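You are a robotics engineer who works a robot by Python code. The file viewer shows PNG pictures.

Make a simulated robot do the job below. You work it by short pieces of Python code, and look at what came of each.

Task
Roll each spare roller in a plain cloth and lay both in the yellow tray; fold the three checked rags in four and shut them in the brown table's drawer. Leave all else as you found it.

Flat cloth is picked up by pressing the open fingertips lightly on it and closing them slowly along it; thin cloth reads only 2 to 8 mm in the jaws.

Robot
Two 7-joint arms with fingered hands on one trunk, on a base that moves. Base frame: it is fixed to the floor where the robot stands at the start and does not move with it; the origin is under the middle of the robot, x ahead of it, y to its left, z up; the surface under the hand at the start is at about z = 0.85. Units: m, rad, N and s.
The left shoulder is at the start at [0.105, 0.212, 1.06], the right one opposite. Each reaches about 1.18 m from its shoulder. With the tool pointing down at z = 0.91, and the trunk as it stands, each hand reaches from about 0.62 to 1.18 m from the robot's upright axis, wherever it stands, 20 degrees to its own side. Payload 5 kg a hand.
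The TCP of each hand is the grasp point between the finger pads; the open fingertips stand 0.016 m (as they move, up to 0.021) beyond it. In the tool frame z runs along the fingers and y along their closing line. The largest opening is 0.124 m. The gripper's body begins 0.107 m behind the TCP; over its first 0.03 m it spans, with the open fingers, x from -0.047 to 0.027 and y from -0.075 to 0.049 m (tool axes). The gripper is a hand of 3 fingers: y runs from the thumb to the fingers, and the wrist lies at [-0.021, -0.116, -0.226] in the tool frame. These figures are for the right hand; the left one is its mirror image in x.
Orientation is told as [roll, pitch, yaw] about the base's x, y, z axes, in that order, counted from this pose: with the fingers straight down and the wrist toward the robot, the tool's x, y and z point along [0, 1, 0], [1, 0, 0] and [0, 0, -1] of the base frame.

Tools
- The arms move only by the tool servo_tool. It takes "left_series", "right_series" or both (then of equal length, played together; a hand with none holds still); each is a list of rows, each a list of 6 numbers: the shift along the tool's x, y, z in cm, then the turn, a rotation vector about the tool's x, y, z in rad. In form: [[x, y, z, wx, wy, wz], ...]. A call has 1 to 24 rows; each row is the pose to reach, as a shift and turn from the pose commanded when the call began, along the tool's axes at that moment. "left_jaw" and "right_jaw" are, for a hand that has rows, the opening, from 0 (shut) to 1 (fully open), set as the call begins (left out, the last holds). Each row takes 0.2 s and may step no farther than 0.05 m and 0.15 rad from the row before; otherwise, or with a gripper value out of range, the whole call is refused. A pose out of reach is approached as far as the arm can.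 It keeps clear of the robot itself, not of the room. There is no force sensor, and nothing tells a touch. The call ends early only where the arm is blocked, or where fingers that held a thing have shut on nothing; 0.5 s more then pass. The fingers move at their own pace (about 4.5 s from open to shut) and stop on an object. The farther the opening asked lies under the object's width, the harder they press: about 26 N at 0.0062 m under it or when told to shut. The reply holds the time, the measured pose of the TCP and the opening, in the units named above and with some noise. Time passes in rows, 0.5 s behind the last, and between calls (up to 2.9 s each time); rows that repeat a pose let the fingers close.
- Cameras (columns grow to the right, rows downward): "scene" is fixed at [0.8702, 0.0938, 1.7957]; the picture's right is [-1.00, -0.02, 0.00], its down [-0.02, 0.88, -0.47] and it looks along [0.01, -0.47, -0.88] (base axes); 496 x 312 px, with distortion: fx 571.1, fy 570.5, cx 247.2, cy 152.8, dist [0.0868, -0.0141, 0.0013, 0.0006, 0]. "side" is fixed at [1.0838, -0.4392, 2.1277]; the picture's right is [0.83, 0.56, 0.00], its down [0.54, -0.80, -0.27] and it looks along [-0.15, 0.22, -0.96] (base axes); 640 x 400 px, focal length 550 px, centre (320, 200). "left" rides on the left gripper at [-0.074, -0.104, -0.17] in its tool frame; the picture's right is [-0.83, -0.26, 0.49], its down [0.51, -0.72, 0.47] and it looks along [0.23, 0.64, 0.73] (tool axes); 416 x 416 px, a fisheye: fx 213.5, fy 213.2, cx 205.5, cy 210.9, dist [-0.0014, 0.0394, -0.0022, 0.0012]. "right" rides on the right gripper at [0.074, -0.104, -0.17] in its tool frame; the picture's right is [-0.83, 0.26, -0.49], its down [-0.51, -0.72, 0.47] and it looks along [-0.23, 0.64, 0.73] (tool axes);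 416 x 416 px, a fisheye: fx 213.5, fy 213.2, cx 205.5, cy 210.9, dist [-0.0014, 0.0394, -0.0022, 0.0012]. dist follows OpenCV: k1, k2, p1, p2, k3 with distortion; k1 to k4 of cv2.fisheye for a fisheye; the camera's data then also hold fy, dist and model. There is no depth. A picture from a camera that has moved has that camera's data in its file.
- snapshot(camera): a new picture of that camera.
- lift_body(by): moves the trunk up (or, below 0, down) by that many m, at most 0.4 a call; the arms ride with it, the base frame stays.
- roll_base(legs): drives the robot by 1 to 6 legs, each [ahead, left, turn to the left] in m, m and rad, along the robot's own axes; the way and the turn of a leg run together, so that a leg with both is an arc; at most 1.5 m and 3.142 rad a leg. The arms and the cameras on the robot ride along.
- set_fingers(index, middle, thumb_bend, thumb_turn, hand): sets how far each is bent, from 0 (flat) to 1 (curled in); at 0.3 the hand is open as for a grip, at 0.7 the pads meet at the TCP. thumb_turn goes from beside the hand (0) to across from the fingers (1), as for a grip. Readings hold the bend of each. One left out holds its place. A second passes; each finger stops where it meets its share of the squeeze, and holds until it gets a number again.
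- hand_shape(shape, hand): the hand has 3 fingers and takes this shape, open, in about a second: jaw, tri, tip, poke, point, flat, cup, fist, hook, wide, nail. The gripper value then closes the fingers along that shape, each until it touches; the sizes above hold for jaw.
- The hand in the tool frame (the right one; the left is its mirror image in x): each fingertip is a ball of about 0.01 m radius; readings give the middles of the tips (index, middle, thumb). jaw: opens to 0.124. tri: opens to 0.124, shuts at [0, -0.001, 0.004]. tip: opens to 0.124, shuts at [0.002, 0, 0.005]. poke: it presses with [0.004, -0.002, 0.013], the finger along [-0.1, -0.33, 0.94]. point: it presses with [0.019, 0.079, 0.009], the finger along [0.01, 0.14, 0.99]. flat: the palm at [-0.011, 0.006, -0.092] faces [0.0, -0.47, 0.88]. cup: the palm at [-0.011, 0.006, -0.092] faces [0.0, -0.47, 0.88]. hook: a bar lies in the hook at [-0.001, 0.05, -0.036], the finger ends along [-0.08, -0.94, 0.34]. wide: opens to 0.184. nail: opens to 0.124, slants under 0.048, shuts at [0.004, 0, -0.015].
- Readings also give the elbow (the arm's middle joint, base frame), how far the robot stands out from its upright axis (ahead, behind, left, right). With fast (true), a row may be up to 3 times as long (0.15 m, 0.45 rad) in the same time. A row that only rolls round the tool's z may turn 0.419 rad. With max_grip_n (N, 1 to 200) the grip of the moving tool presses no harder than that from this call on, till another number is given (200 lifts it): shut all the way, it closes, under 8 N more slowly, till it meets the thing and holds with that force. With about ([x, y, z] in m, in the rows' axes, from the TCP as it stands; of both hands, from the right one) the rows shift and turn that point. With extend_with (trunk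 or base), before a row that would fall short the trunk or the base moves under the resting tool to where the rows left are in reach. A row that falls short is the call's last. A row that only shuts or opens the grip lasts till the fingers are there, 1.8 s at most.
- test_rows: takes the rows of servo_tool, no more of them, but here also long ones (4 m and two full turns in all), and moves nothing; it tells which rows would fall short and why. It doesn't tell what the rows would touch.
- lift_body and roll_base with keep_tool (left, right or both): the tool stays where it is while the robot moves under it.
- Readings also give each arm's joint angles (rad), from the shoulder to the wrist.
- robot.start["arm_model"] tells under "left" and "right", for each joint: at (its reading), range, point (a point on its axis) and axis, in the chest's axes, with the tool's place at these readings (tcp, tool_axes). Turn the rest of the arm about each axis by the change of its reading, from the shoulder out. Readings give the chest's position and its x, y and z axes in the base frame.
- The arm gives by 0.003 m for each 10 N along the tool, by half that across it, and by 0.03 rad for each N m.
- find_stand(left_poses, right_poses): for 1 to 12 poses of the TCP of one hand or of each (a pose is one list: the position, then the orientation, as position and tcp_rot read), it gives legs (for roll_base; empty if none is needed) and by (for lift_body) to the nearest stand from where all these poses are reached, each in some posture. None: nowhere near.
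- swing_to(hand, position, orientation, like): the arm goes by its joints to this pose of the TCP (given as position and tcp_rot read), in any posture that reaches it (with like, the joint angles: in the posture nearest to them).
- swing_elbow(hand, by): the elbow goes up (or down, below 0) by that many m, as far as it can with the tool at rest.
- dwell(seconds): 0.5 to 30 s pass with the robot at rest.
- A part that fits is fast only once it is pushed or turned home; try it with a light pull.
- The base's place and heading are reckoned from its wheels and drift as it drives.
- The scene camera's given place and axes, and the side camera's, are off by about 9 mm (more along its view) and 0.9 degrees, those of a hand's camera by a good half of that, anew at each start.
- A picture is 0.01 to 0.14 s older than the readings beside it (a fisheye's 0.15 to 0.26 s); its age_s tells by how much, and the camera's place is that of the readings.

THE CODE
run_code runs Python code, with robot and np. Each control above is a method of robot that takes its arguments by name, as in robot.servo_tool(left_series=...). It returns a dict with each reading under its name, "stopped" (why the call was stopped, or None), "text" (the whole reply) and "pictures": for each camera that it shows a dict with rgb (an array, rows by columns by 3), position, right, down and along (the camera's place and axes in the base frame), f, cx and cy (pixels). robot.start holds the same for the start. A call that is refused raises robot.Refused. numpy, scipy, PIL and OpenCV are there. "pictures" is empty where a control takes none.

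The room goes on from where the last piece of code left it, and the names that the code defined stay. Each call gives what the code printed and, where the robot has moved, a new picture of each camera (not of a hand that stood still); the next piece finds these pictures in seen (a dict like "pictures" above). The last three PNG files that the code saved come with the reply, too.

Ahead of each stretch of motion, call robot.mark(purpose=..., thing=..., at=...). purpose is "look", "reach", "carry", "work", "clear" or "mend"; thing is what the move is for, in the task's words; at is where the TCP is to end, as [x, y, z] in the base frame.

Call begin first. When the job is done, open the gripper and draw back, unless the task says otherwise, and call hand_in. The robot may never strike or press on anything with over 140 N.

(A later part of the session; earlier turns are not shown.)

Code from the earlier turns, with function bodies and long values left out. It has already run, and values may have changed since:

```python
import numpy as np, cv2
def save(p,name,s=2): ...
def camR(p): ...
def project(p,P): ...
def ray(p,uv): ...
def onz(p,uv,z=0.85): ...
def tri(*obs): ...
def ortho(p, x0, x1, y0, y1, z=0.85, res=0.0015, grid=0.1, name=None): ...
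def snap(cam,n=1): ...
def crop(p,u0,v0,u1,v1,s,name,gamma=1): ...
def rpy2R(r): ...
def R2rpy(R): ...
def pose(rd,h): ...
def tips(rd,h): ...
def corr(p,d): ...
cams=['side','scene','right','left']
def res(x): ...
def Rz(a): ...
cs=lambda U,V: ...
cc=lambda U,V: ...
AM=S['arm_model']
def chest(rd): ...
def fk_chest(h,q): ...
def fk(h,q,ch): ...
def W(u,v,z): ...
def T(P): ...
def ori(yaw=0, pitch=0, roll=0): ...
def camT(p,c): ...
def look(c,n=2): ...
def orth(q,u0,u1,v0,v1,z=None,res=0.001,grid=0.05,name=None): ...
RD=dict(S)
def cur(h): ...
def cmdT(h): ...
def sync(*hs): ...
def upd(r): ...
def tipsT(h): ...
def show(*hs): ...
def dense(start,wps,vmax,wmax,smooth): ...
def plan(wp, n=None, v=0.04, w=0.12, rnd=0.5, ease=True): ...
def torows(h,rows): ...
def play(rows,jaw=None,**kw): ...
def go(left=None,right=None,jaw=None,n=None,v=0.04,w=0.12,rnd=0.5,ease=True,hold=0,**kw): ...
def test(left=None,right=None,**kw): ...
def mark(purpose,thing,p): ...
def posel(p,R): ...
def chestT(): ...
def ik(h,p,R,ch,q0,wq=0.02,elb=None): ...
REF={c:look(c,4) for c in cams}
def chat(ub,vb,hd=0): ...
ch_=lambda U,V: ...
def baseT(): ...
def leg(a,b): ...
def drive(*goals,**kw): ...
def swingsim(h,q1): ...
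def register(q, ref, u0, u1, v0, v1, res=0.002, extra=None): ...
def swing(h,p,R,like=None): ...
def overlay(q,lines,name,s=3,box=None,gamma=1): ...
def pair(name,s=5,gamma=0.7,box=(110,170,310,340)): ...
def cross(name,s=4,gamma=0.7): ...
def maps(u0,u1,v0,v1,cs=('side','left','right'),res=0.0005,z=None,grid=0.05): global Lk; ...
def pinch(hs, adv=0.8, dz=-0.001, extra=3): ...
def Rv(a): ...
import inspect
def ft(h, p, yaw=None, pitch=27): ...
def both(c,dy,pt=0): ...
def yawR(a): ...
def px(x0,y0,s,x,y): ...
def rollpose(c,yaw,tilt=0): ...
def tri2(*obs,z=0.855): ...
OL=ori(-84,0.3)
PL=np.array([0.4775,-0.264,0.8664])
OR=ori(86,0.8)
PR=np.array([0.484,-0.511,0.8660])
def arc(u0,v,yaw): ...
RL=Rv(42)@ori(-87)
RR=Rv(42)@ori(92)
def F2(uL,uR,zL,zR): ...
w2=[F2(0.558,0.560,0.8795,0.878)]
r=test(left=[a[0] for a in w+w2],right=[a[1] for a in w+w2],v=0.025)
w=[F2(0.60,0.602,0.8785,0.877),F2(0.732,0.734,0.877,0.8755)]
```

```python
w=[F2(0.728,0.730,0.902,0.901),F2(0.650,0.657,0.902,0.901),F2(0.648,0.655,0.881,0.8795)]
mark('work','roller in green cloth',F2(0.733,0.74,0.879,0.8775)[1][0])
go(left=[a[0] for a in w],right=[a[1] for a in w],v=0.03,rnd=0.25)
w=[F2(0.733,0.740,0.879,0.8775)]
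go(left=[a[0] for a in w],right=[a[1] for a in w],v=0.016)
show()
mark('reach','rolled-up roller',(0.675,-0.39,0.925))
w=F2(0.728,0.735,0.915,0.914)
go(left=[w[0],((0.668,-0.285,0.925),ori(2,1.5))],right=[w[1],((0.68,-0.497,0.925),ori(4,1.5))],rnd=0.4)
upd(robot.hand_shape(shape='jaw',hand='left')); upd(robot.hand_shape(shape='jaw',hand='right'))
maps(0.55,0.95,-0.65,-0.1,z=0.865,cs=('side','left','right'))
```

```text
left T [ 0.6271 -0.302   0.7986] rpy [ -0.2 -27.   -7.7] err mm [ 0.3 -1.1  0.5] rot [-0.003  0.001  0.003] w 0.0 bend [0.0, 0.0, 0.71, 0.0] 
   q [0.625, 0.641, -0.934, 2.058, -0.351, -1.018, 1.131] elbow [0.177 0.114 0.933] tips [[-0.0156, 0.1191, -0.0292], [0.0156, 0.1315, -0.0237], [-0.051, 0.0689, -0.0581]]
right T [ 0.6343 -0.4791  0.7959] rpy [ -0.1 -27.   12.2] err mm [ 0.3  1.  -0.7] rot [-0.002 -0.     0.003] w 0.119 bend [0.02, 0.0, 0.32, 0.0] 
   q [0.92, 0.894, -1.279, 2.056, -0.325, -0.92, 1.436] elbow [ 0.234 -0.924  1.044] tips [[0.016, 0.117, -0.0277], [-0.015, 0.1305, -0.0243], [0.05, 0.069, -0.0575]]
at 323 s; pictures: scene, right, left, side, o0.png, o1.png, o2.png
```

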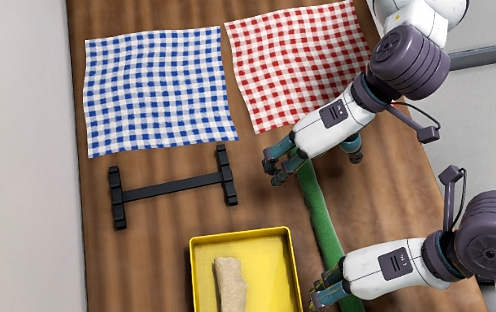

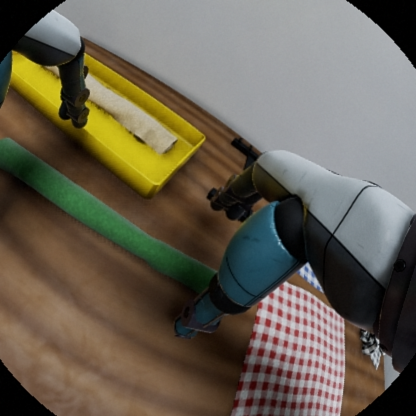

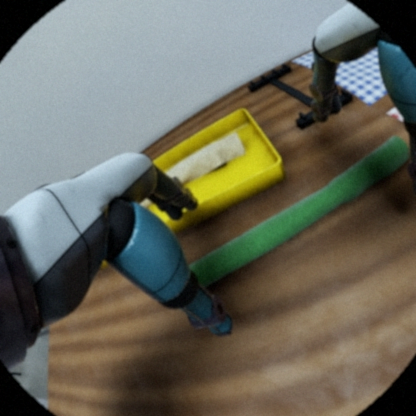

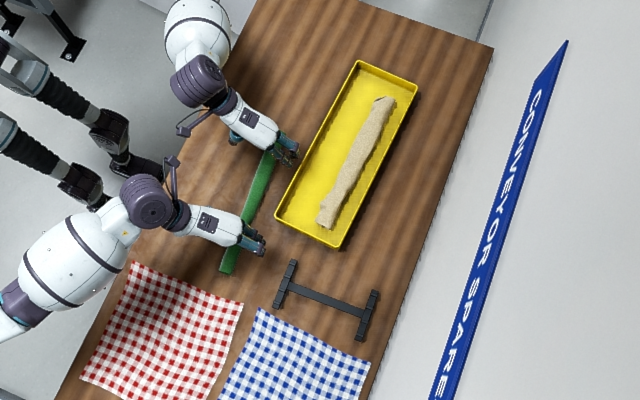

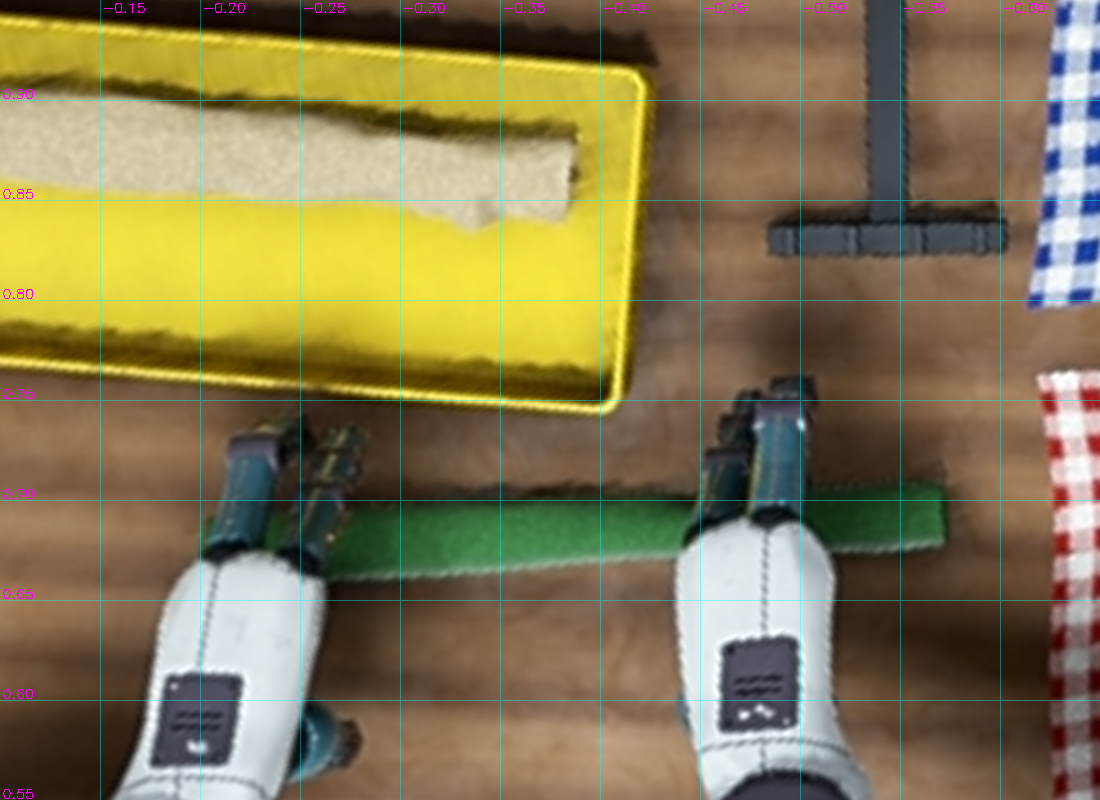

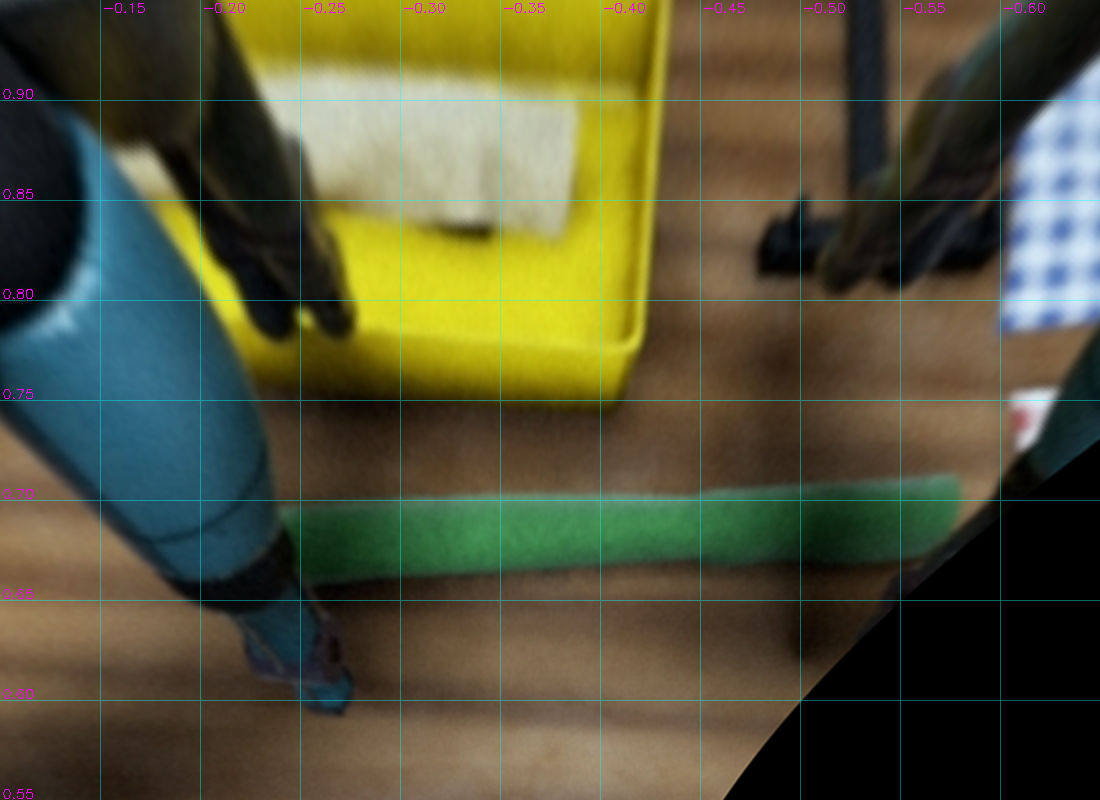

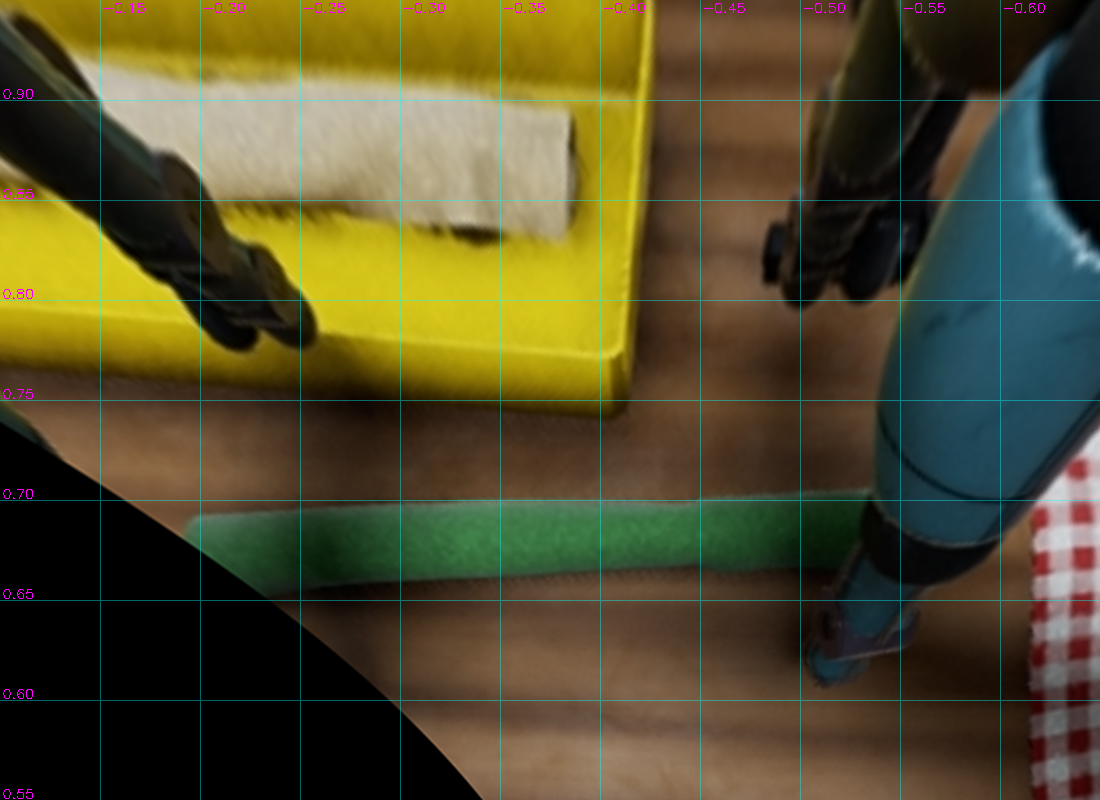

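```python
RgL=ori(1.5,1.5); RgR=ori(3,1.5)
mark('reach','rolled-up roller',(0.685,-0.39,0.869))
go(left=[((0.676,-0.285,0.91),RgL),((0.683,-0.285,0.885),RgL),((0.683,-0.285,0.872),RgL)],right=[((0.683,-0.495,0.91),RgR),((0.687,-0.495,0.885),RgR),((0.687,-0.495,0.8705),RgR)],jaw=0.052,n=13)
go(left=[((0.684,-0.285,0.869),RgL)],right=[((0.688,-0.495,0.8675),RgR)],jaw=0.0,n=4,ease=False,hold=4,max_grip_n=200)
show()
mark('carry','rolled-up roller',(0.68,-0.39,0.90))
go(left=[((0.684,-0.285,0.9015),RgL)],right=[((0.688,-0.495,0.90),RgR)],n=4)
show()
Lk={c:look(c,2) for c in cams}
crop(Lk['right'],20,120,350,380,3,'a.png',0.7); crop(Lk['left'],66,120,396,380,3,'b.png',0.7)
```

```text
left T [ 0.6835 -0.286   0.871 ] rpy [-0.2 -1.6  1.5] err mm [-0.5 -1.   2. ] rot [-0.004 -0.002  0.   ] w 0.014 bend [0.66, 0.66, 0.62, 1.0] 
   q [0.913, 0.518, -0.813, 1.96, 0.26, -1.511, 0.904] elbow [0.297 0.065 0.965] tips [[-0.0062, 0.0153, 0.0044], [0.0152, 0.0148, 0.005], [0.0002, -0.0241, 0.0042]]
right T [ 0.6873 -0.4939  0.8692] rpy [ 0.1 -1.1  2.9] err mm [-0.7  1.1  1.7] rot [ 0.002  0.007 -0.002] w 0.014 bend [0.65, 0.66, 0.62, 1.0] 
   q [1.251, 0.813, -1.243, 1.969, 0.51, -1.255, 1.126] elbow [ 0.334 -0.897  1.104] tips [[0.0078, 0.0161, 0.0057], [-0.0155, 0.0166, 0.0045], [0.0008, -0.0235, 0.0034]]
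left T [ 0.6843 -0.286   0.901 ] rpy [-0.1 -1.6  1.5] err mm [ 0.3 -1.  -0.5] rot [-0.002 -0.002  0.   ] w 0.0139 bend [0.66, 0.66, 0.62, 1.0] 
   q [0.951, 0.52, -0.805, 1.991, 0.293, -1.567, 0.904] elbow [0.31  0.067 0.975] tips [[-0.0062, 0.0153, 0.0044], [0.0152, 0.0148, 0.005], [0.0002, -0.0241, 0.0042]]
right T [ 0.6884 -0.494   0.8992] rpy [ 0.  -1.4  2.9] err mm [ 0.4  1.  -0.8] rot [-0.     0.002 -0.002] w 0.014 bend [0.65, 0.66, 0.62, 1.0] 
   q [1.279, 0.82, -1.216, 2.004, 0.543, -1.299, 1.114] elbow [ 0.337 -0.9    1.114] tips [[0.0078, 0.0161, 0.0057], [-0.0155, 0.0166, 0.0045], [0.0008, -0.0235, 0.0034]]
at 332 s; pictures: scene, right, left, side, a.png, b.png
```

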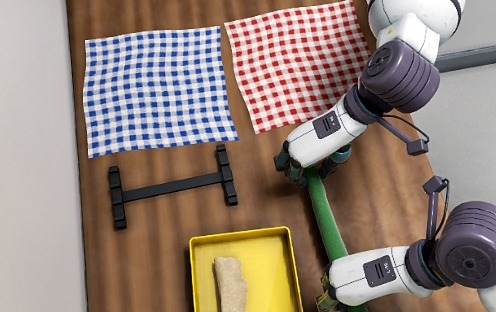

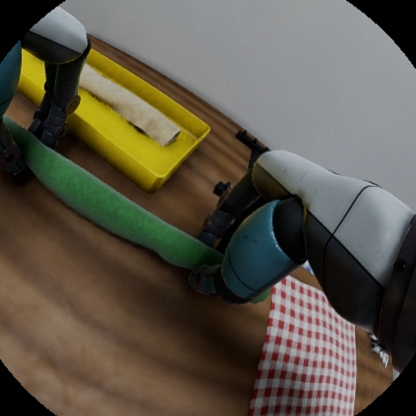

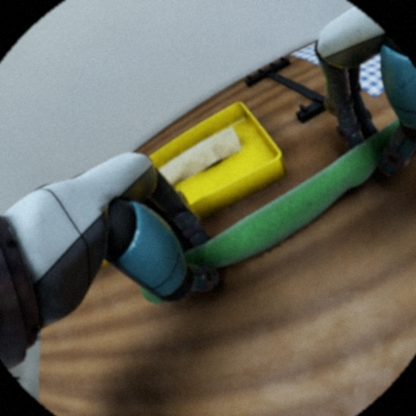

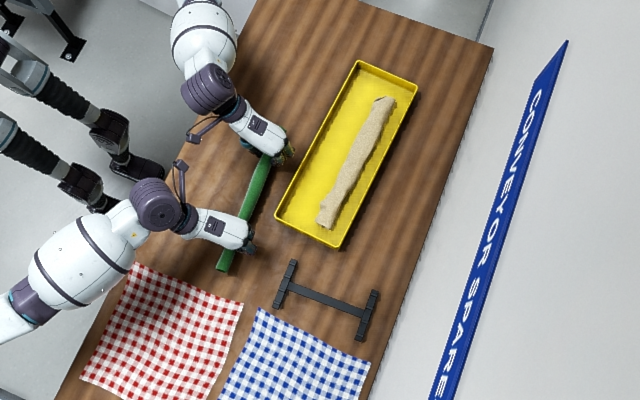

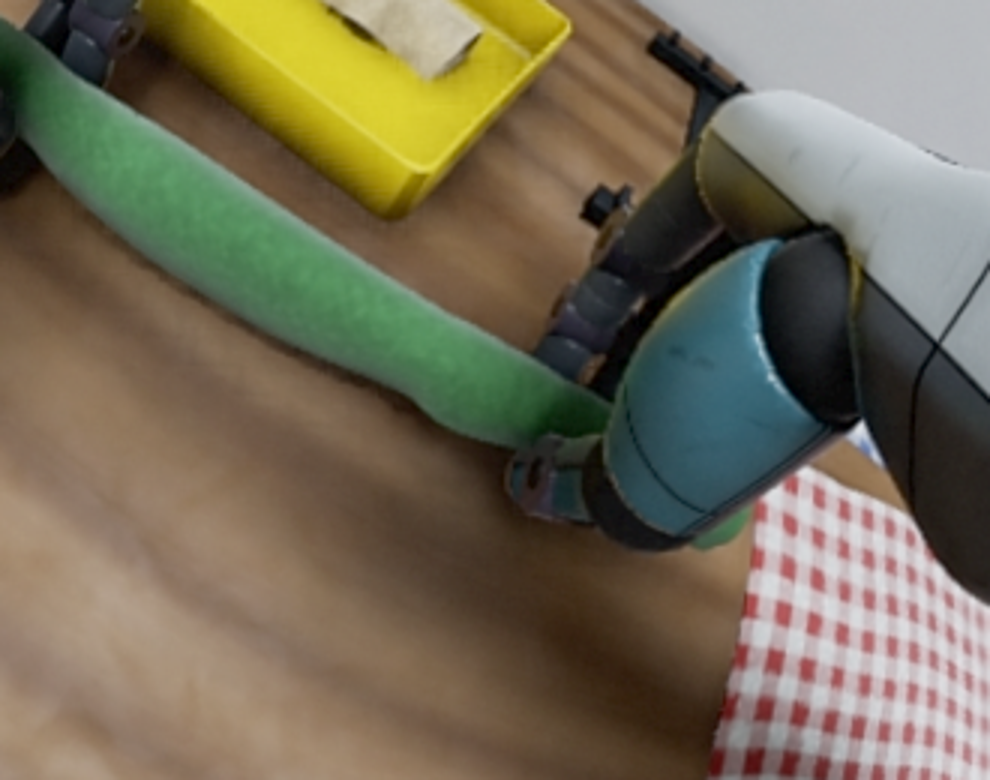

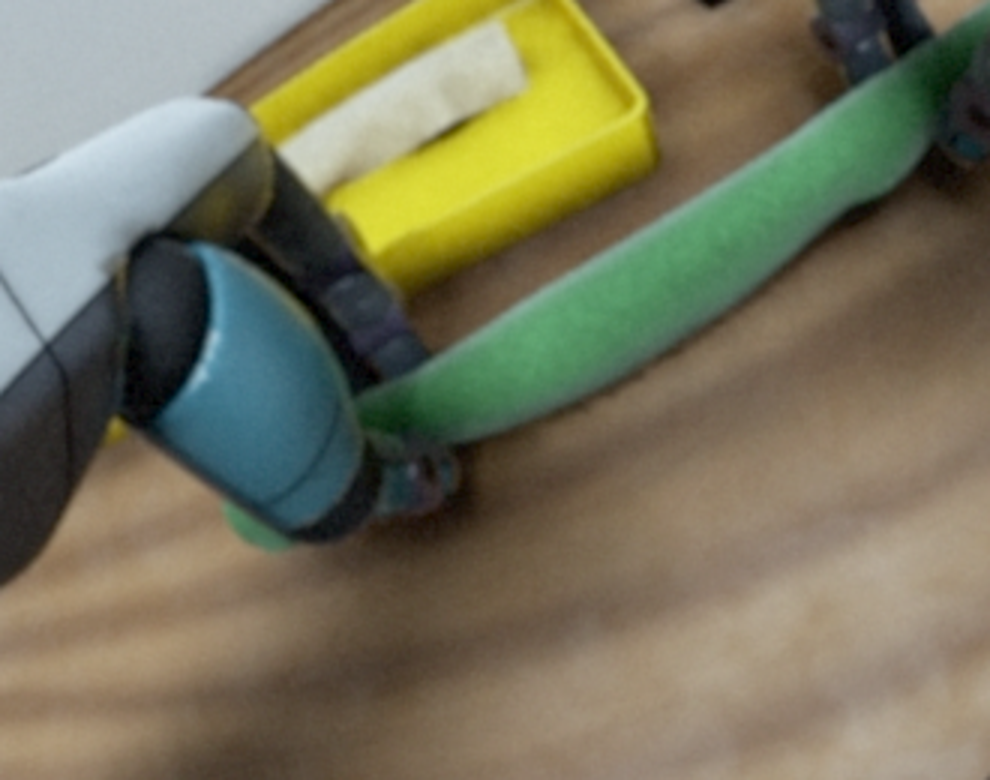

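```python
pL,RL_=cmdT('left'); pR,RR_=cmdT('right'); C0=(pL+pR)/2
mark('carry','rolled-up roller',(0.821,-0.194,0.876))
wps=[both((0.695,-0.38,0.945),-1),both((0.77,-0.26,0.95),-4.5),both((0.826,-0.194,0.935),-7.4),both((0.826,-0.194,0.895),-7.4),both((0.821,-0.194,0.8765),-7.4)]
go(left=[w[0] for w in wps],right=[w[1] for w in wps],v=0.028)
show()
mark('clear','rolled-up roller',(0.82,-0.194,0.94))
w=both((0.821,-0.194,0.8765),-7.4)
go(left=[w[0]],right=[w[1]],jaw=0.036,n=4,ease=False)
w=both((0.821,-0.194,0.94),-7.4)
go(left=[w[0]],right=[w[1]],n=4)
maps(0.7,1.0,-0.5,0.1,z=0.87,cs=('side','right','left'),res=0.0006)
```

```text
left T [ 0.8321 -0.0901  0.8766] rpy [-0.2 -1.6 -5.8] err mm [-0.5 -0.5 -0.6] rot [-0.003 -0.002  0.001] w 0.0137 bend [0.66, 0.66, 0.62, 1.0] 
   q [1.031, 0.661, -0.651, 1.555, 0.63, -1.159, 0.426] elbow [0.316 0.128 1.029] tips [[-0.0069, 0.0151, 0.0046], [0.0152, 0.0148, 0.005], [0.0002, -0.0241, 0.0042]]
right T [ 0.8104 -0.2978  0.8749] rpy [-0.1 -1.7 -4.4] err mm [ 0.9  0.6 -0.8] rot [-0.001 -0.003  0.   ] w 0.0139 bend [0.65, 0.66, 0.62, 1.0] 
   q [1.391, 0.314, -1.286, 1.492, 0.44, -1.374, 1.215] elbow [ 0.456 -0.688  1.088] tips [[0.0078, 0.0161, 0.0057], [-0.0155, 0.0166, 0.0045], [0.0001, -0.0239, 0.0054]]
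at 338 s; pictures: scene, right, left, side, o0.png, o1.png, o2.png
```

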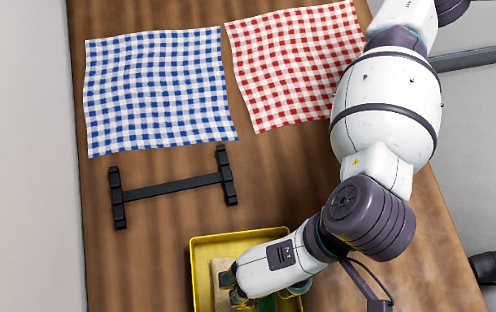

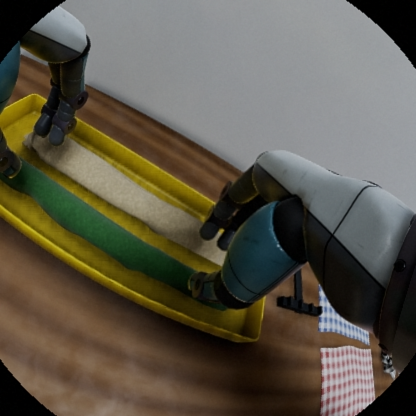

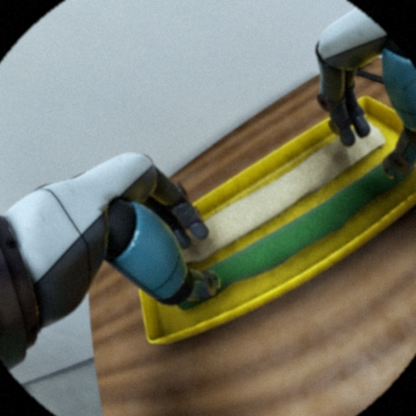

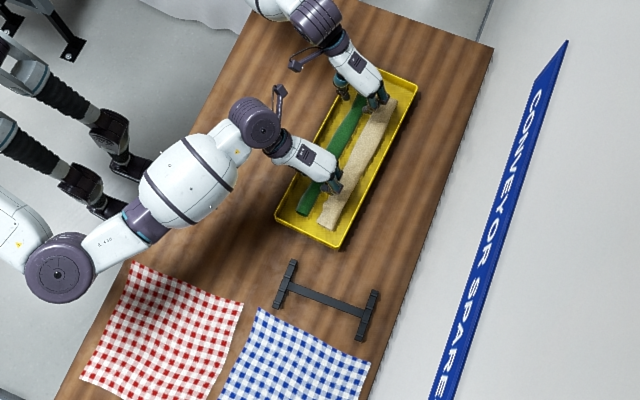

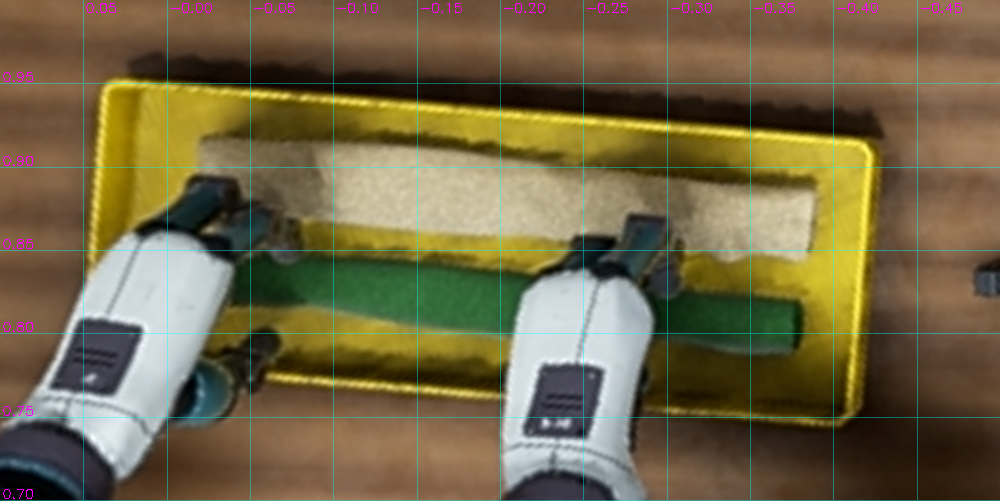

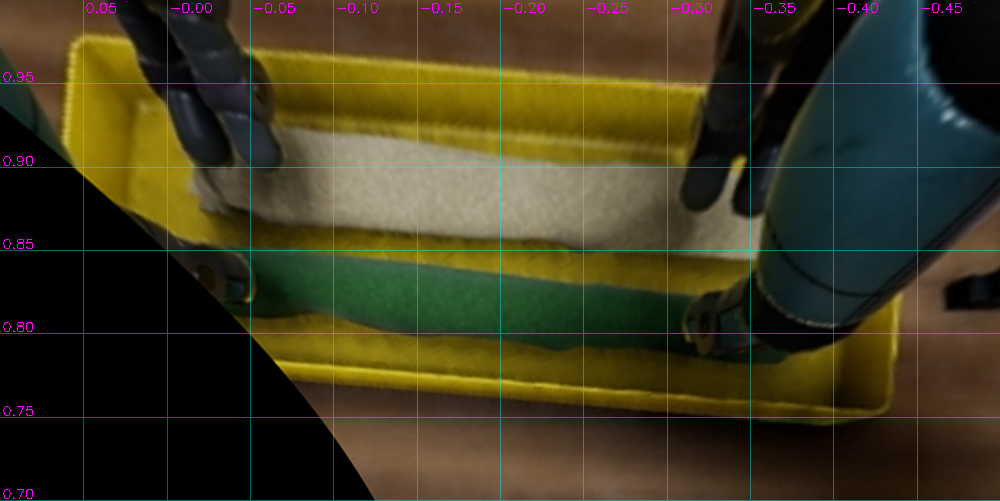

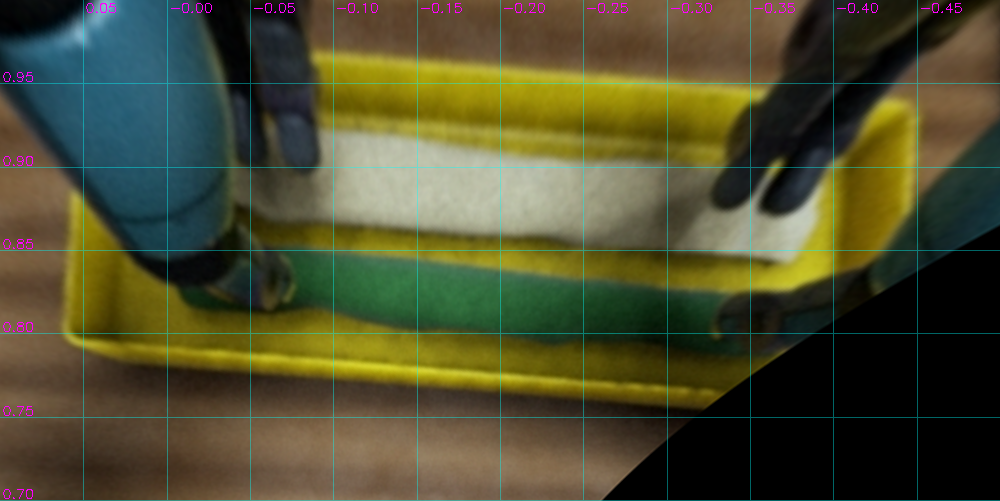

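```python
print(type(REF), list(REF) if isinstance(REF,dict) else '')
orth(REF['side'],0.40,1.12,-1.22,-0.52,z=0.853,res=0.0007,name='o0.png')
orth(REF['scene'],0.40,1.12,-1.22,-0.52,z=0.853,res=0.0007,name='o1.png')
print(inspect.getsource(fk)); print(AM['right']['range']); print(baseT(),RD['stands out'])
```

```text
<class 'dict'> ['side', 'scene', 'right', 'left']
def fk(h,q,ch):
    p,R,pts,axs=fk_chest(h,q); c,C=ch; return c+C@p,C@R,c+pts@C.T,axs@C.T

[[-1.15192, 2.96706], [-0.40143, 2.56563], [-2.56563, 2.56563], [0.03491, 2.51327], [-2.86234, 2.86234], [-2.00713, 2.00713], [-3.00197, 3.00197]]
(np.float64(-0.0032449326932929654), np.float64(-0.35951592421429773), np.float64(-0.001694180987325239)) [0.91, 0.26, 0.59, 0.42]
at 338 s; pictures: o0.png, o1.png
```

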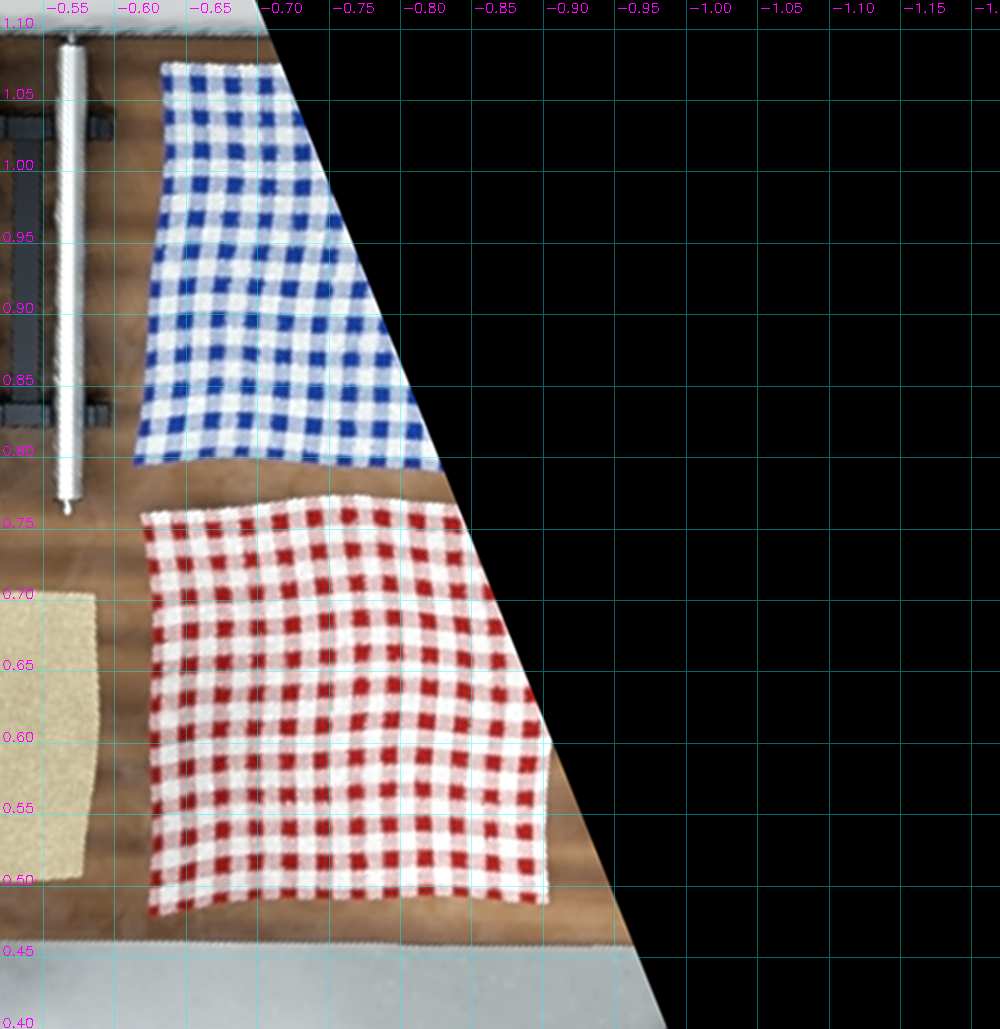

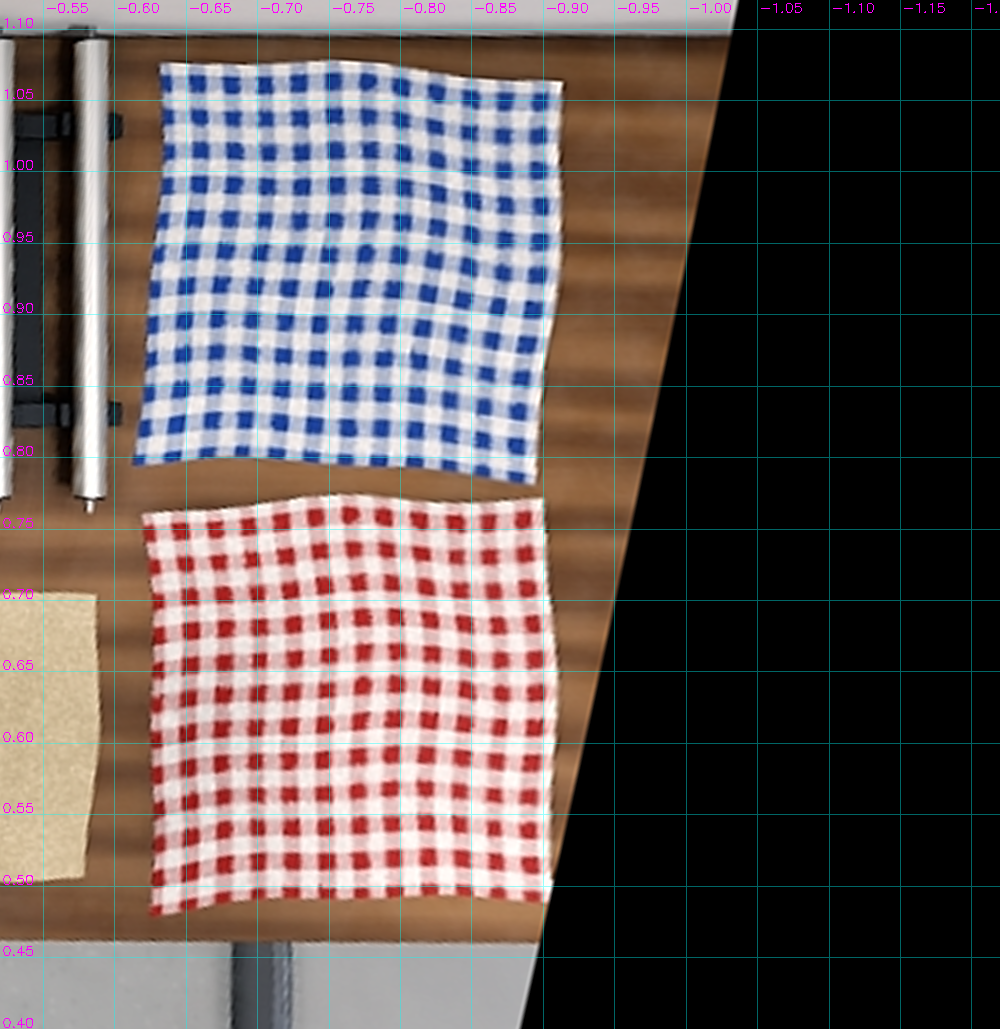

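```python
mark('reach','red checked rag',(0.625,-0.77,0.91))
drive((0.03,-0.42,-20))
show()
L=[((0.76,-0.55,0.955),ori(-16,1.3)),((0.622,-0.648,0.905),ori(-3,1.3))]
R=[((0.72,-0.77,0.955),ori(-10,1.3)),((0.626,-0.888,0.905),ori(3,1.3))]
r=test(left=L,right=R)
if 'fall short' not in r['text']: go(left=L,right=R,jaw=0.046)
show()
maps(0.40,1.12,-1.25,-0.5,z=0.853,cs=('scene','left','right'),res=0.0007)
```

```text
legs [[0.044, -0.054, -0.347]] now [ 0.03  -0.423 -0.341] [0.91, 0.26, 0.59, 0.42]
left T [ 0.909  -0.4494  0.9396] rpy [ -0.2  -1.6 -25.5] err mm [0. 0. 0.] rot [0. 0. 0.] w 0.0355 bend [0.58, 0.58, 0.59, 1.0] 
   q [1.091, 0.677, -0.628, 1.609, 0.67, -1.258, 0.429] elbow [ 0.512 -0.068  1.049] tips [[-0.0076, 0.0272, 0.0048], [0.0155, 0.0286, 0.0046], [0.0003, -0.0286, 0.0041]]
right T [ 0.8179 -0.6374  0.9377] rpy [  0.   -1.6 -24.2] err mm [0. 0. 0.] rot [0. 0. 0.] w 0.0374 bend [0.58, 0.59, 0.58, 1.0] 
   q [1.45, 0.323, -1.248, 1.548, 0.499, -1.456, 1.192] elbow [ 0.363 -0.892  1.114] tips [[0.0087, 0.0287, 0.005], [-0.0152, 0.0272, 0.0051], [-0.0005, -0.0288, 0.0024]]
11 rows: every row is in reach
left fingertips at the last pose, as now bent (base frame): [[0.773, -0.506, 0.901], [0.769, -0.483, 0.901], [0.715, -0.507, 0.901]]
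right fingertips at the last pose, as now bent (base frame): [[0.822, -0.721, 0.902], [0.827, -0.744, 0.902], [0.769, -0.744, 0.902]]
left T [ 0.622  -0.6469  0.9059] rpy [-0.3 -1.5 -2.9] err mm [0.  1.1 0.9] rot [-0.005 -0.003  0.002] w 0.0446 bend [0.55, 0.55, 0.56, 1.0] 
   q [0.948, 0.316, -0.915, 2.023, 0.051, -1.883, 1.178] elbow [ 0.455 -0.219  0.943] tips [[-0.008, 0.0338, 0.0054], [0.0154, 0.0332, 0.0041], [-0.0002, -0.0342, 0.0036]]
right T [ 0.6258 -0.8869  0.9059] rpy [-0.2 -1.3  3. ] err mm [-0.2  1.1  0.9] rot [-0.004 -0.001 -0.   ] w 0.0457 bend [0.55, 0.55, 0.55, 1.0] 
   q [1.314, 1.021, -1.204, 1.885, 0.906, -0.918, 0.541] elbow [ 0.099 -1.085  1.165] tips [[0.0093, 0.0326, 0.0049], [-0.0151, 0.0319, 0.0053], [0.0006, -0.0332, 0.0035]]
at 343 s; pictures: scene, right, left, side, o0.png, o1.png, o2.png
```

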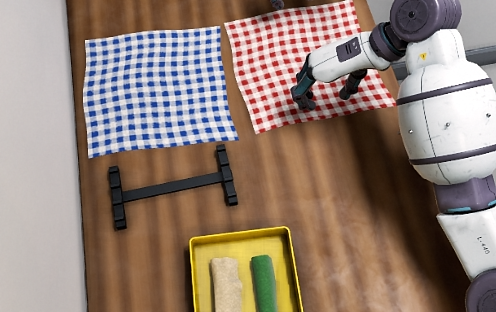

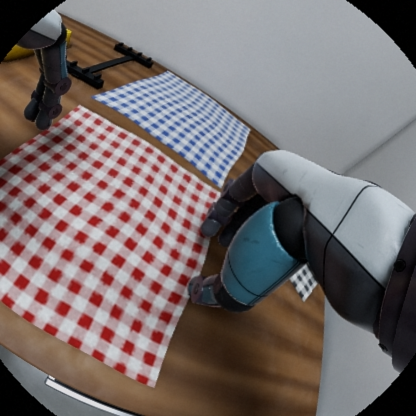

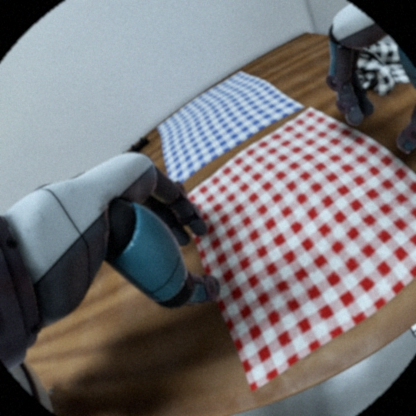

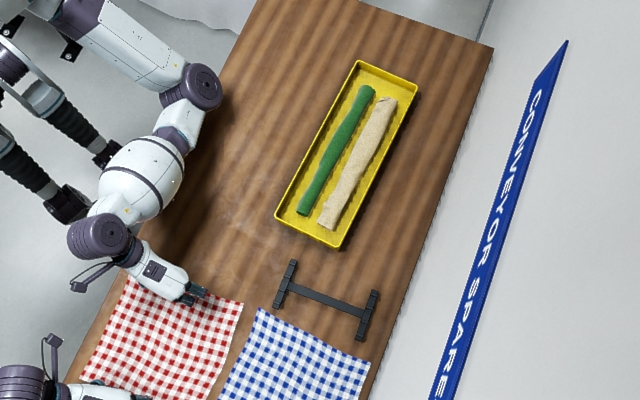

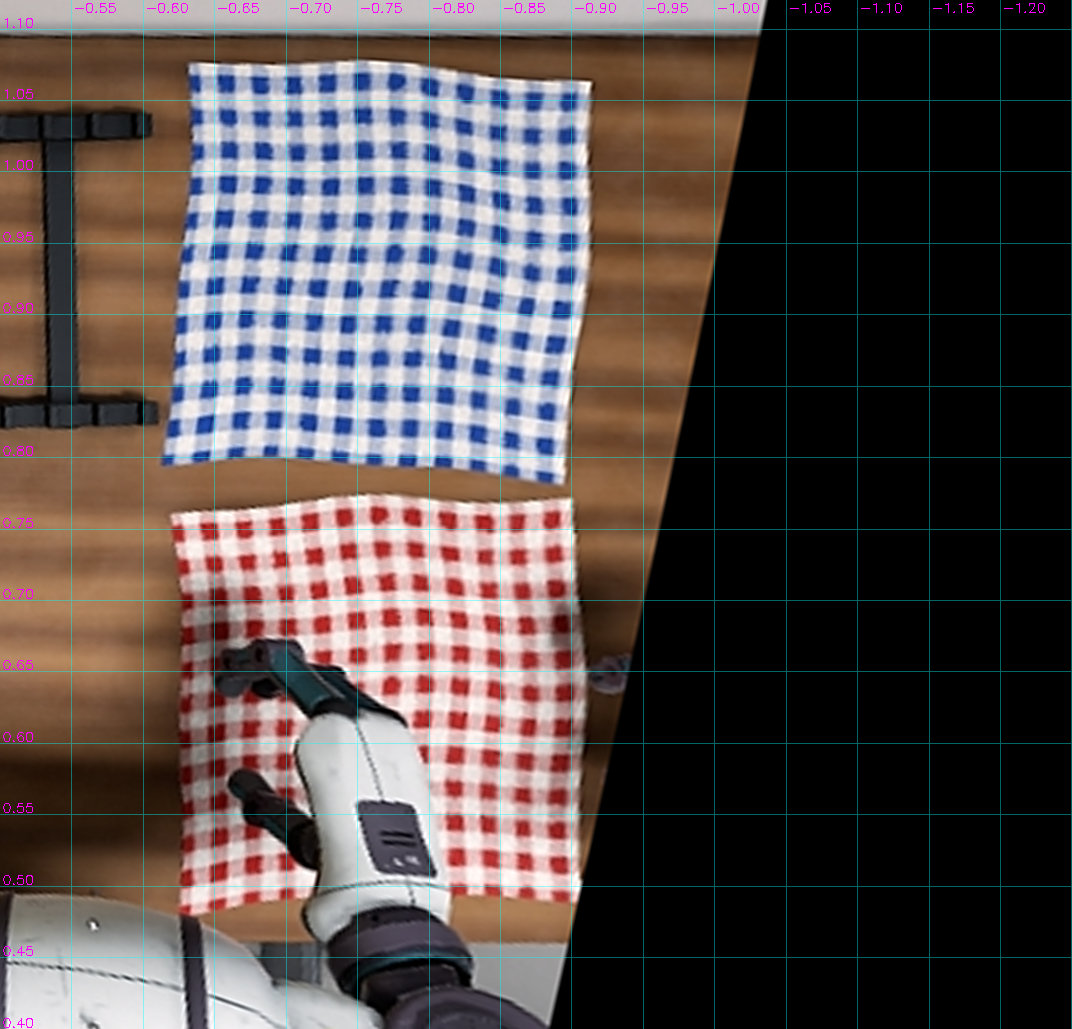

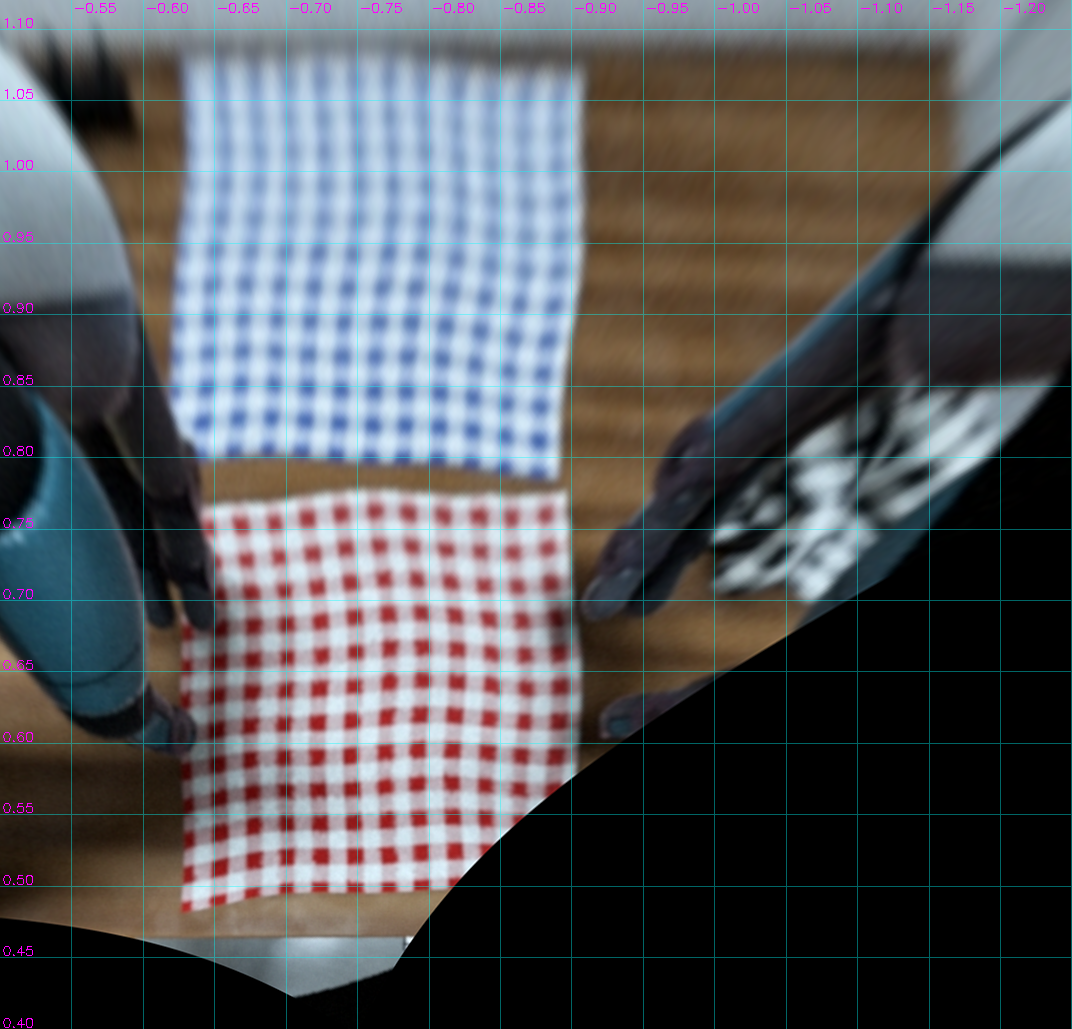

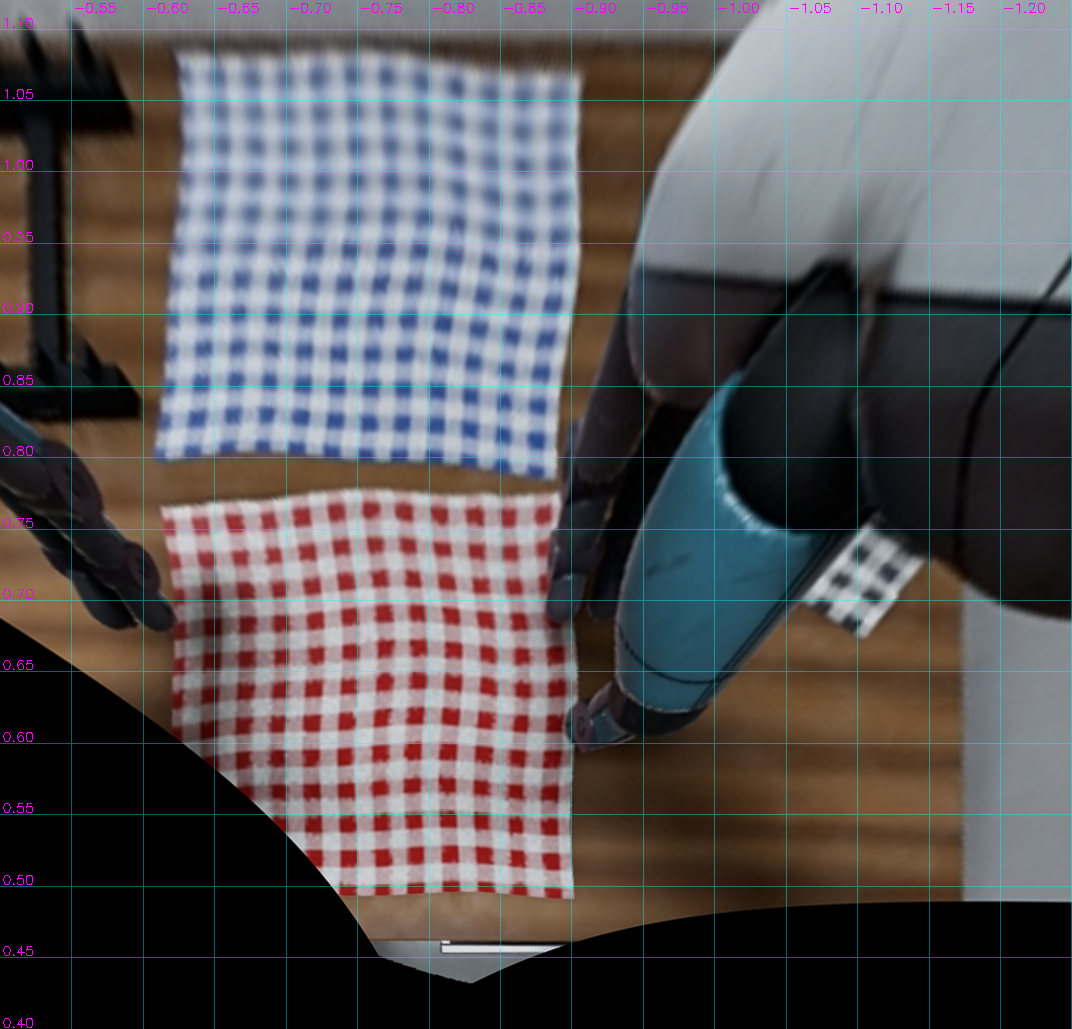

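```python
print(register(Lk['left'],REF['scene'],0.5,0.9,-0.89,-0.66),register(Lk['right'],REF['scene'],0.62,0.9,-0.87,-0.64))
PL=np.array([0.624,-0.648,0.8670]); PR=np.array([0.633,-0.884,0.8658]); OL=ori(-3,1.0); OR=ori(3,1.3)
mark('reach','red checked rag',(PL+PR)/2)
upd(robot.swing_elbow(hand='left',by=0.10)); show('left')
go(left=[(PL+[0,0,0.008],OL),(PL,OL)],right=[(PR+[0,0,0.008],OR),(PR,OR)],n=5)
show()
```

```text
Traceback (most recent call last):
  File "code101", line 1, in <module>
    print(register(Lk['left'],REF['scene'],0.5,0.9,-0.89,-0.66),register(Lk['right'],REF['scene'],0.62,0.9,-0.87,-0.64))
                                                                ~~~~~~~~^^^^^^^^^^^^^^^^^^^^^^^^^^^^^^^^^^^^^^^^^^^^^^^
  File "code12", line 10, in register
    cc,M=cv2.findTransformECC(f(a),f(b),M,cv2.MOTION_EUCLIDEAN,(3,200,1e-6),m,1)
         ~~~~~~~~~~~~~~~~~~~~^^^^^^^^^^^^^^^^^^^^^^^^^^^^^^^^^^^^^^^^^^^^^^^^^^^
cv2.error: OpenCV(4.12.0) /io/opencv/modules/video/src/ecc.cpp:589: error: (-7:Iterations do not converge) The algorithm stopped before its convergence. The correlation is going to be minimized. Images may be uncorrelated or non-overlapped in function 'findTransformECC'
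at 343 s; pictures: none, as the robot has not moved
```

```python
PL=np.array([0.624,-0.648,0.8670]); PR=np.array([0.633,-0.884,0.8658]); OL=ori(-3,1.0); OR=ori(3,1.3)
mark('reach','red checked rag',(PL+PR)/2)
upd(robot.swing_elbow(hand='left',by=0.10)); show('left')
go(left=[(PL+[0,0,0.008],OL),(PL,OL)],right=[(PR+[0,0,0.008],OR),(PR,OR)],n=5)
show(); print(tipsT('left'),tipsT('right'))
```

```text
left T [ 0.6213 -0.6476  0.9047] rpy [ 0.  -1.3 -3. ] err mm [-0.7  0.4 -0.3] rot [-0. -0. -0.] w 0.0446 bend [0.55, 0.55, 0.56, 1.0] 
   q [1.236, 0.457, -1.241, 2.019, 0.326, -1.824, 1.508] elbow [ 0.543 -0.187  1.042] tips [[-0.008, 0.0338, 0.0054], [0.0154, 0.0332, 0.0041], [-0.0002, -0.0342, 0.0036]]
left T [ 0.6239 -0.6479  0.8704] rpy [-0.2 -1.  -3. ] err mm [-0.1  0.1  3.4] rot [-0.004 -0.     0.001] w 0.0452 bend [0.55, 0.55, 0.55, 1.0] 
   q [1.206, 0.463, -1.265, 1.979, 0.295, -1.763, 1.518] elbow [ 0.534 -0.182  1.031] tips [[-0.008, 0.0338, 0.0054], [0.0154, 0.0332, 0.0041], [-0.0002, -0.0339, 0.0027]]
right T [ 0.6325 -0.8832  0.8685] rpy [-0.3 -1.2  3. ] err mm [-0.5  0.8  2.7] rot [-0.005  0.001 -0.   ] w 0.0463 bend [0.55, 0.55, 0.55, 1.0] 
   q [1.272, 0.984, -1.215, 1.836, 0.859, -0.881, 0.545] elbow [ 0.107 -1.077  1.146] tips [[0.0093, 0.0326, 0.0049], [-0.0151, 0.0319, 0.0053], [0.0006, -0.0332, 0.0035]]
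[[ 0.6573 -0.6577  0.8656]
 [ 0.6579 -0.6343  0.8668]
 [ 0.59   -0.6464  0.8671]] [[ 0.6647 -0.8722  0.8642]
 [ 0.6653 -0.8966  0.8639]
 [ 0.5994 -0.8843  0.8643]]
at 345 s; pictures: scene, right, left, side
```

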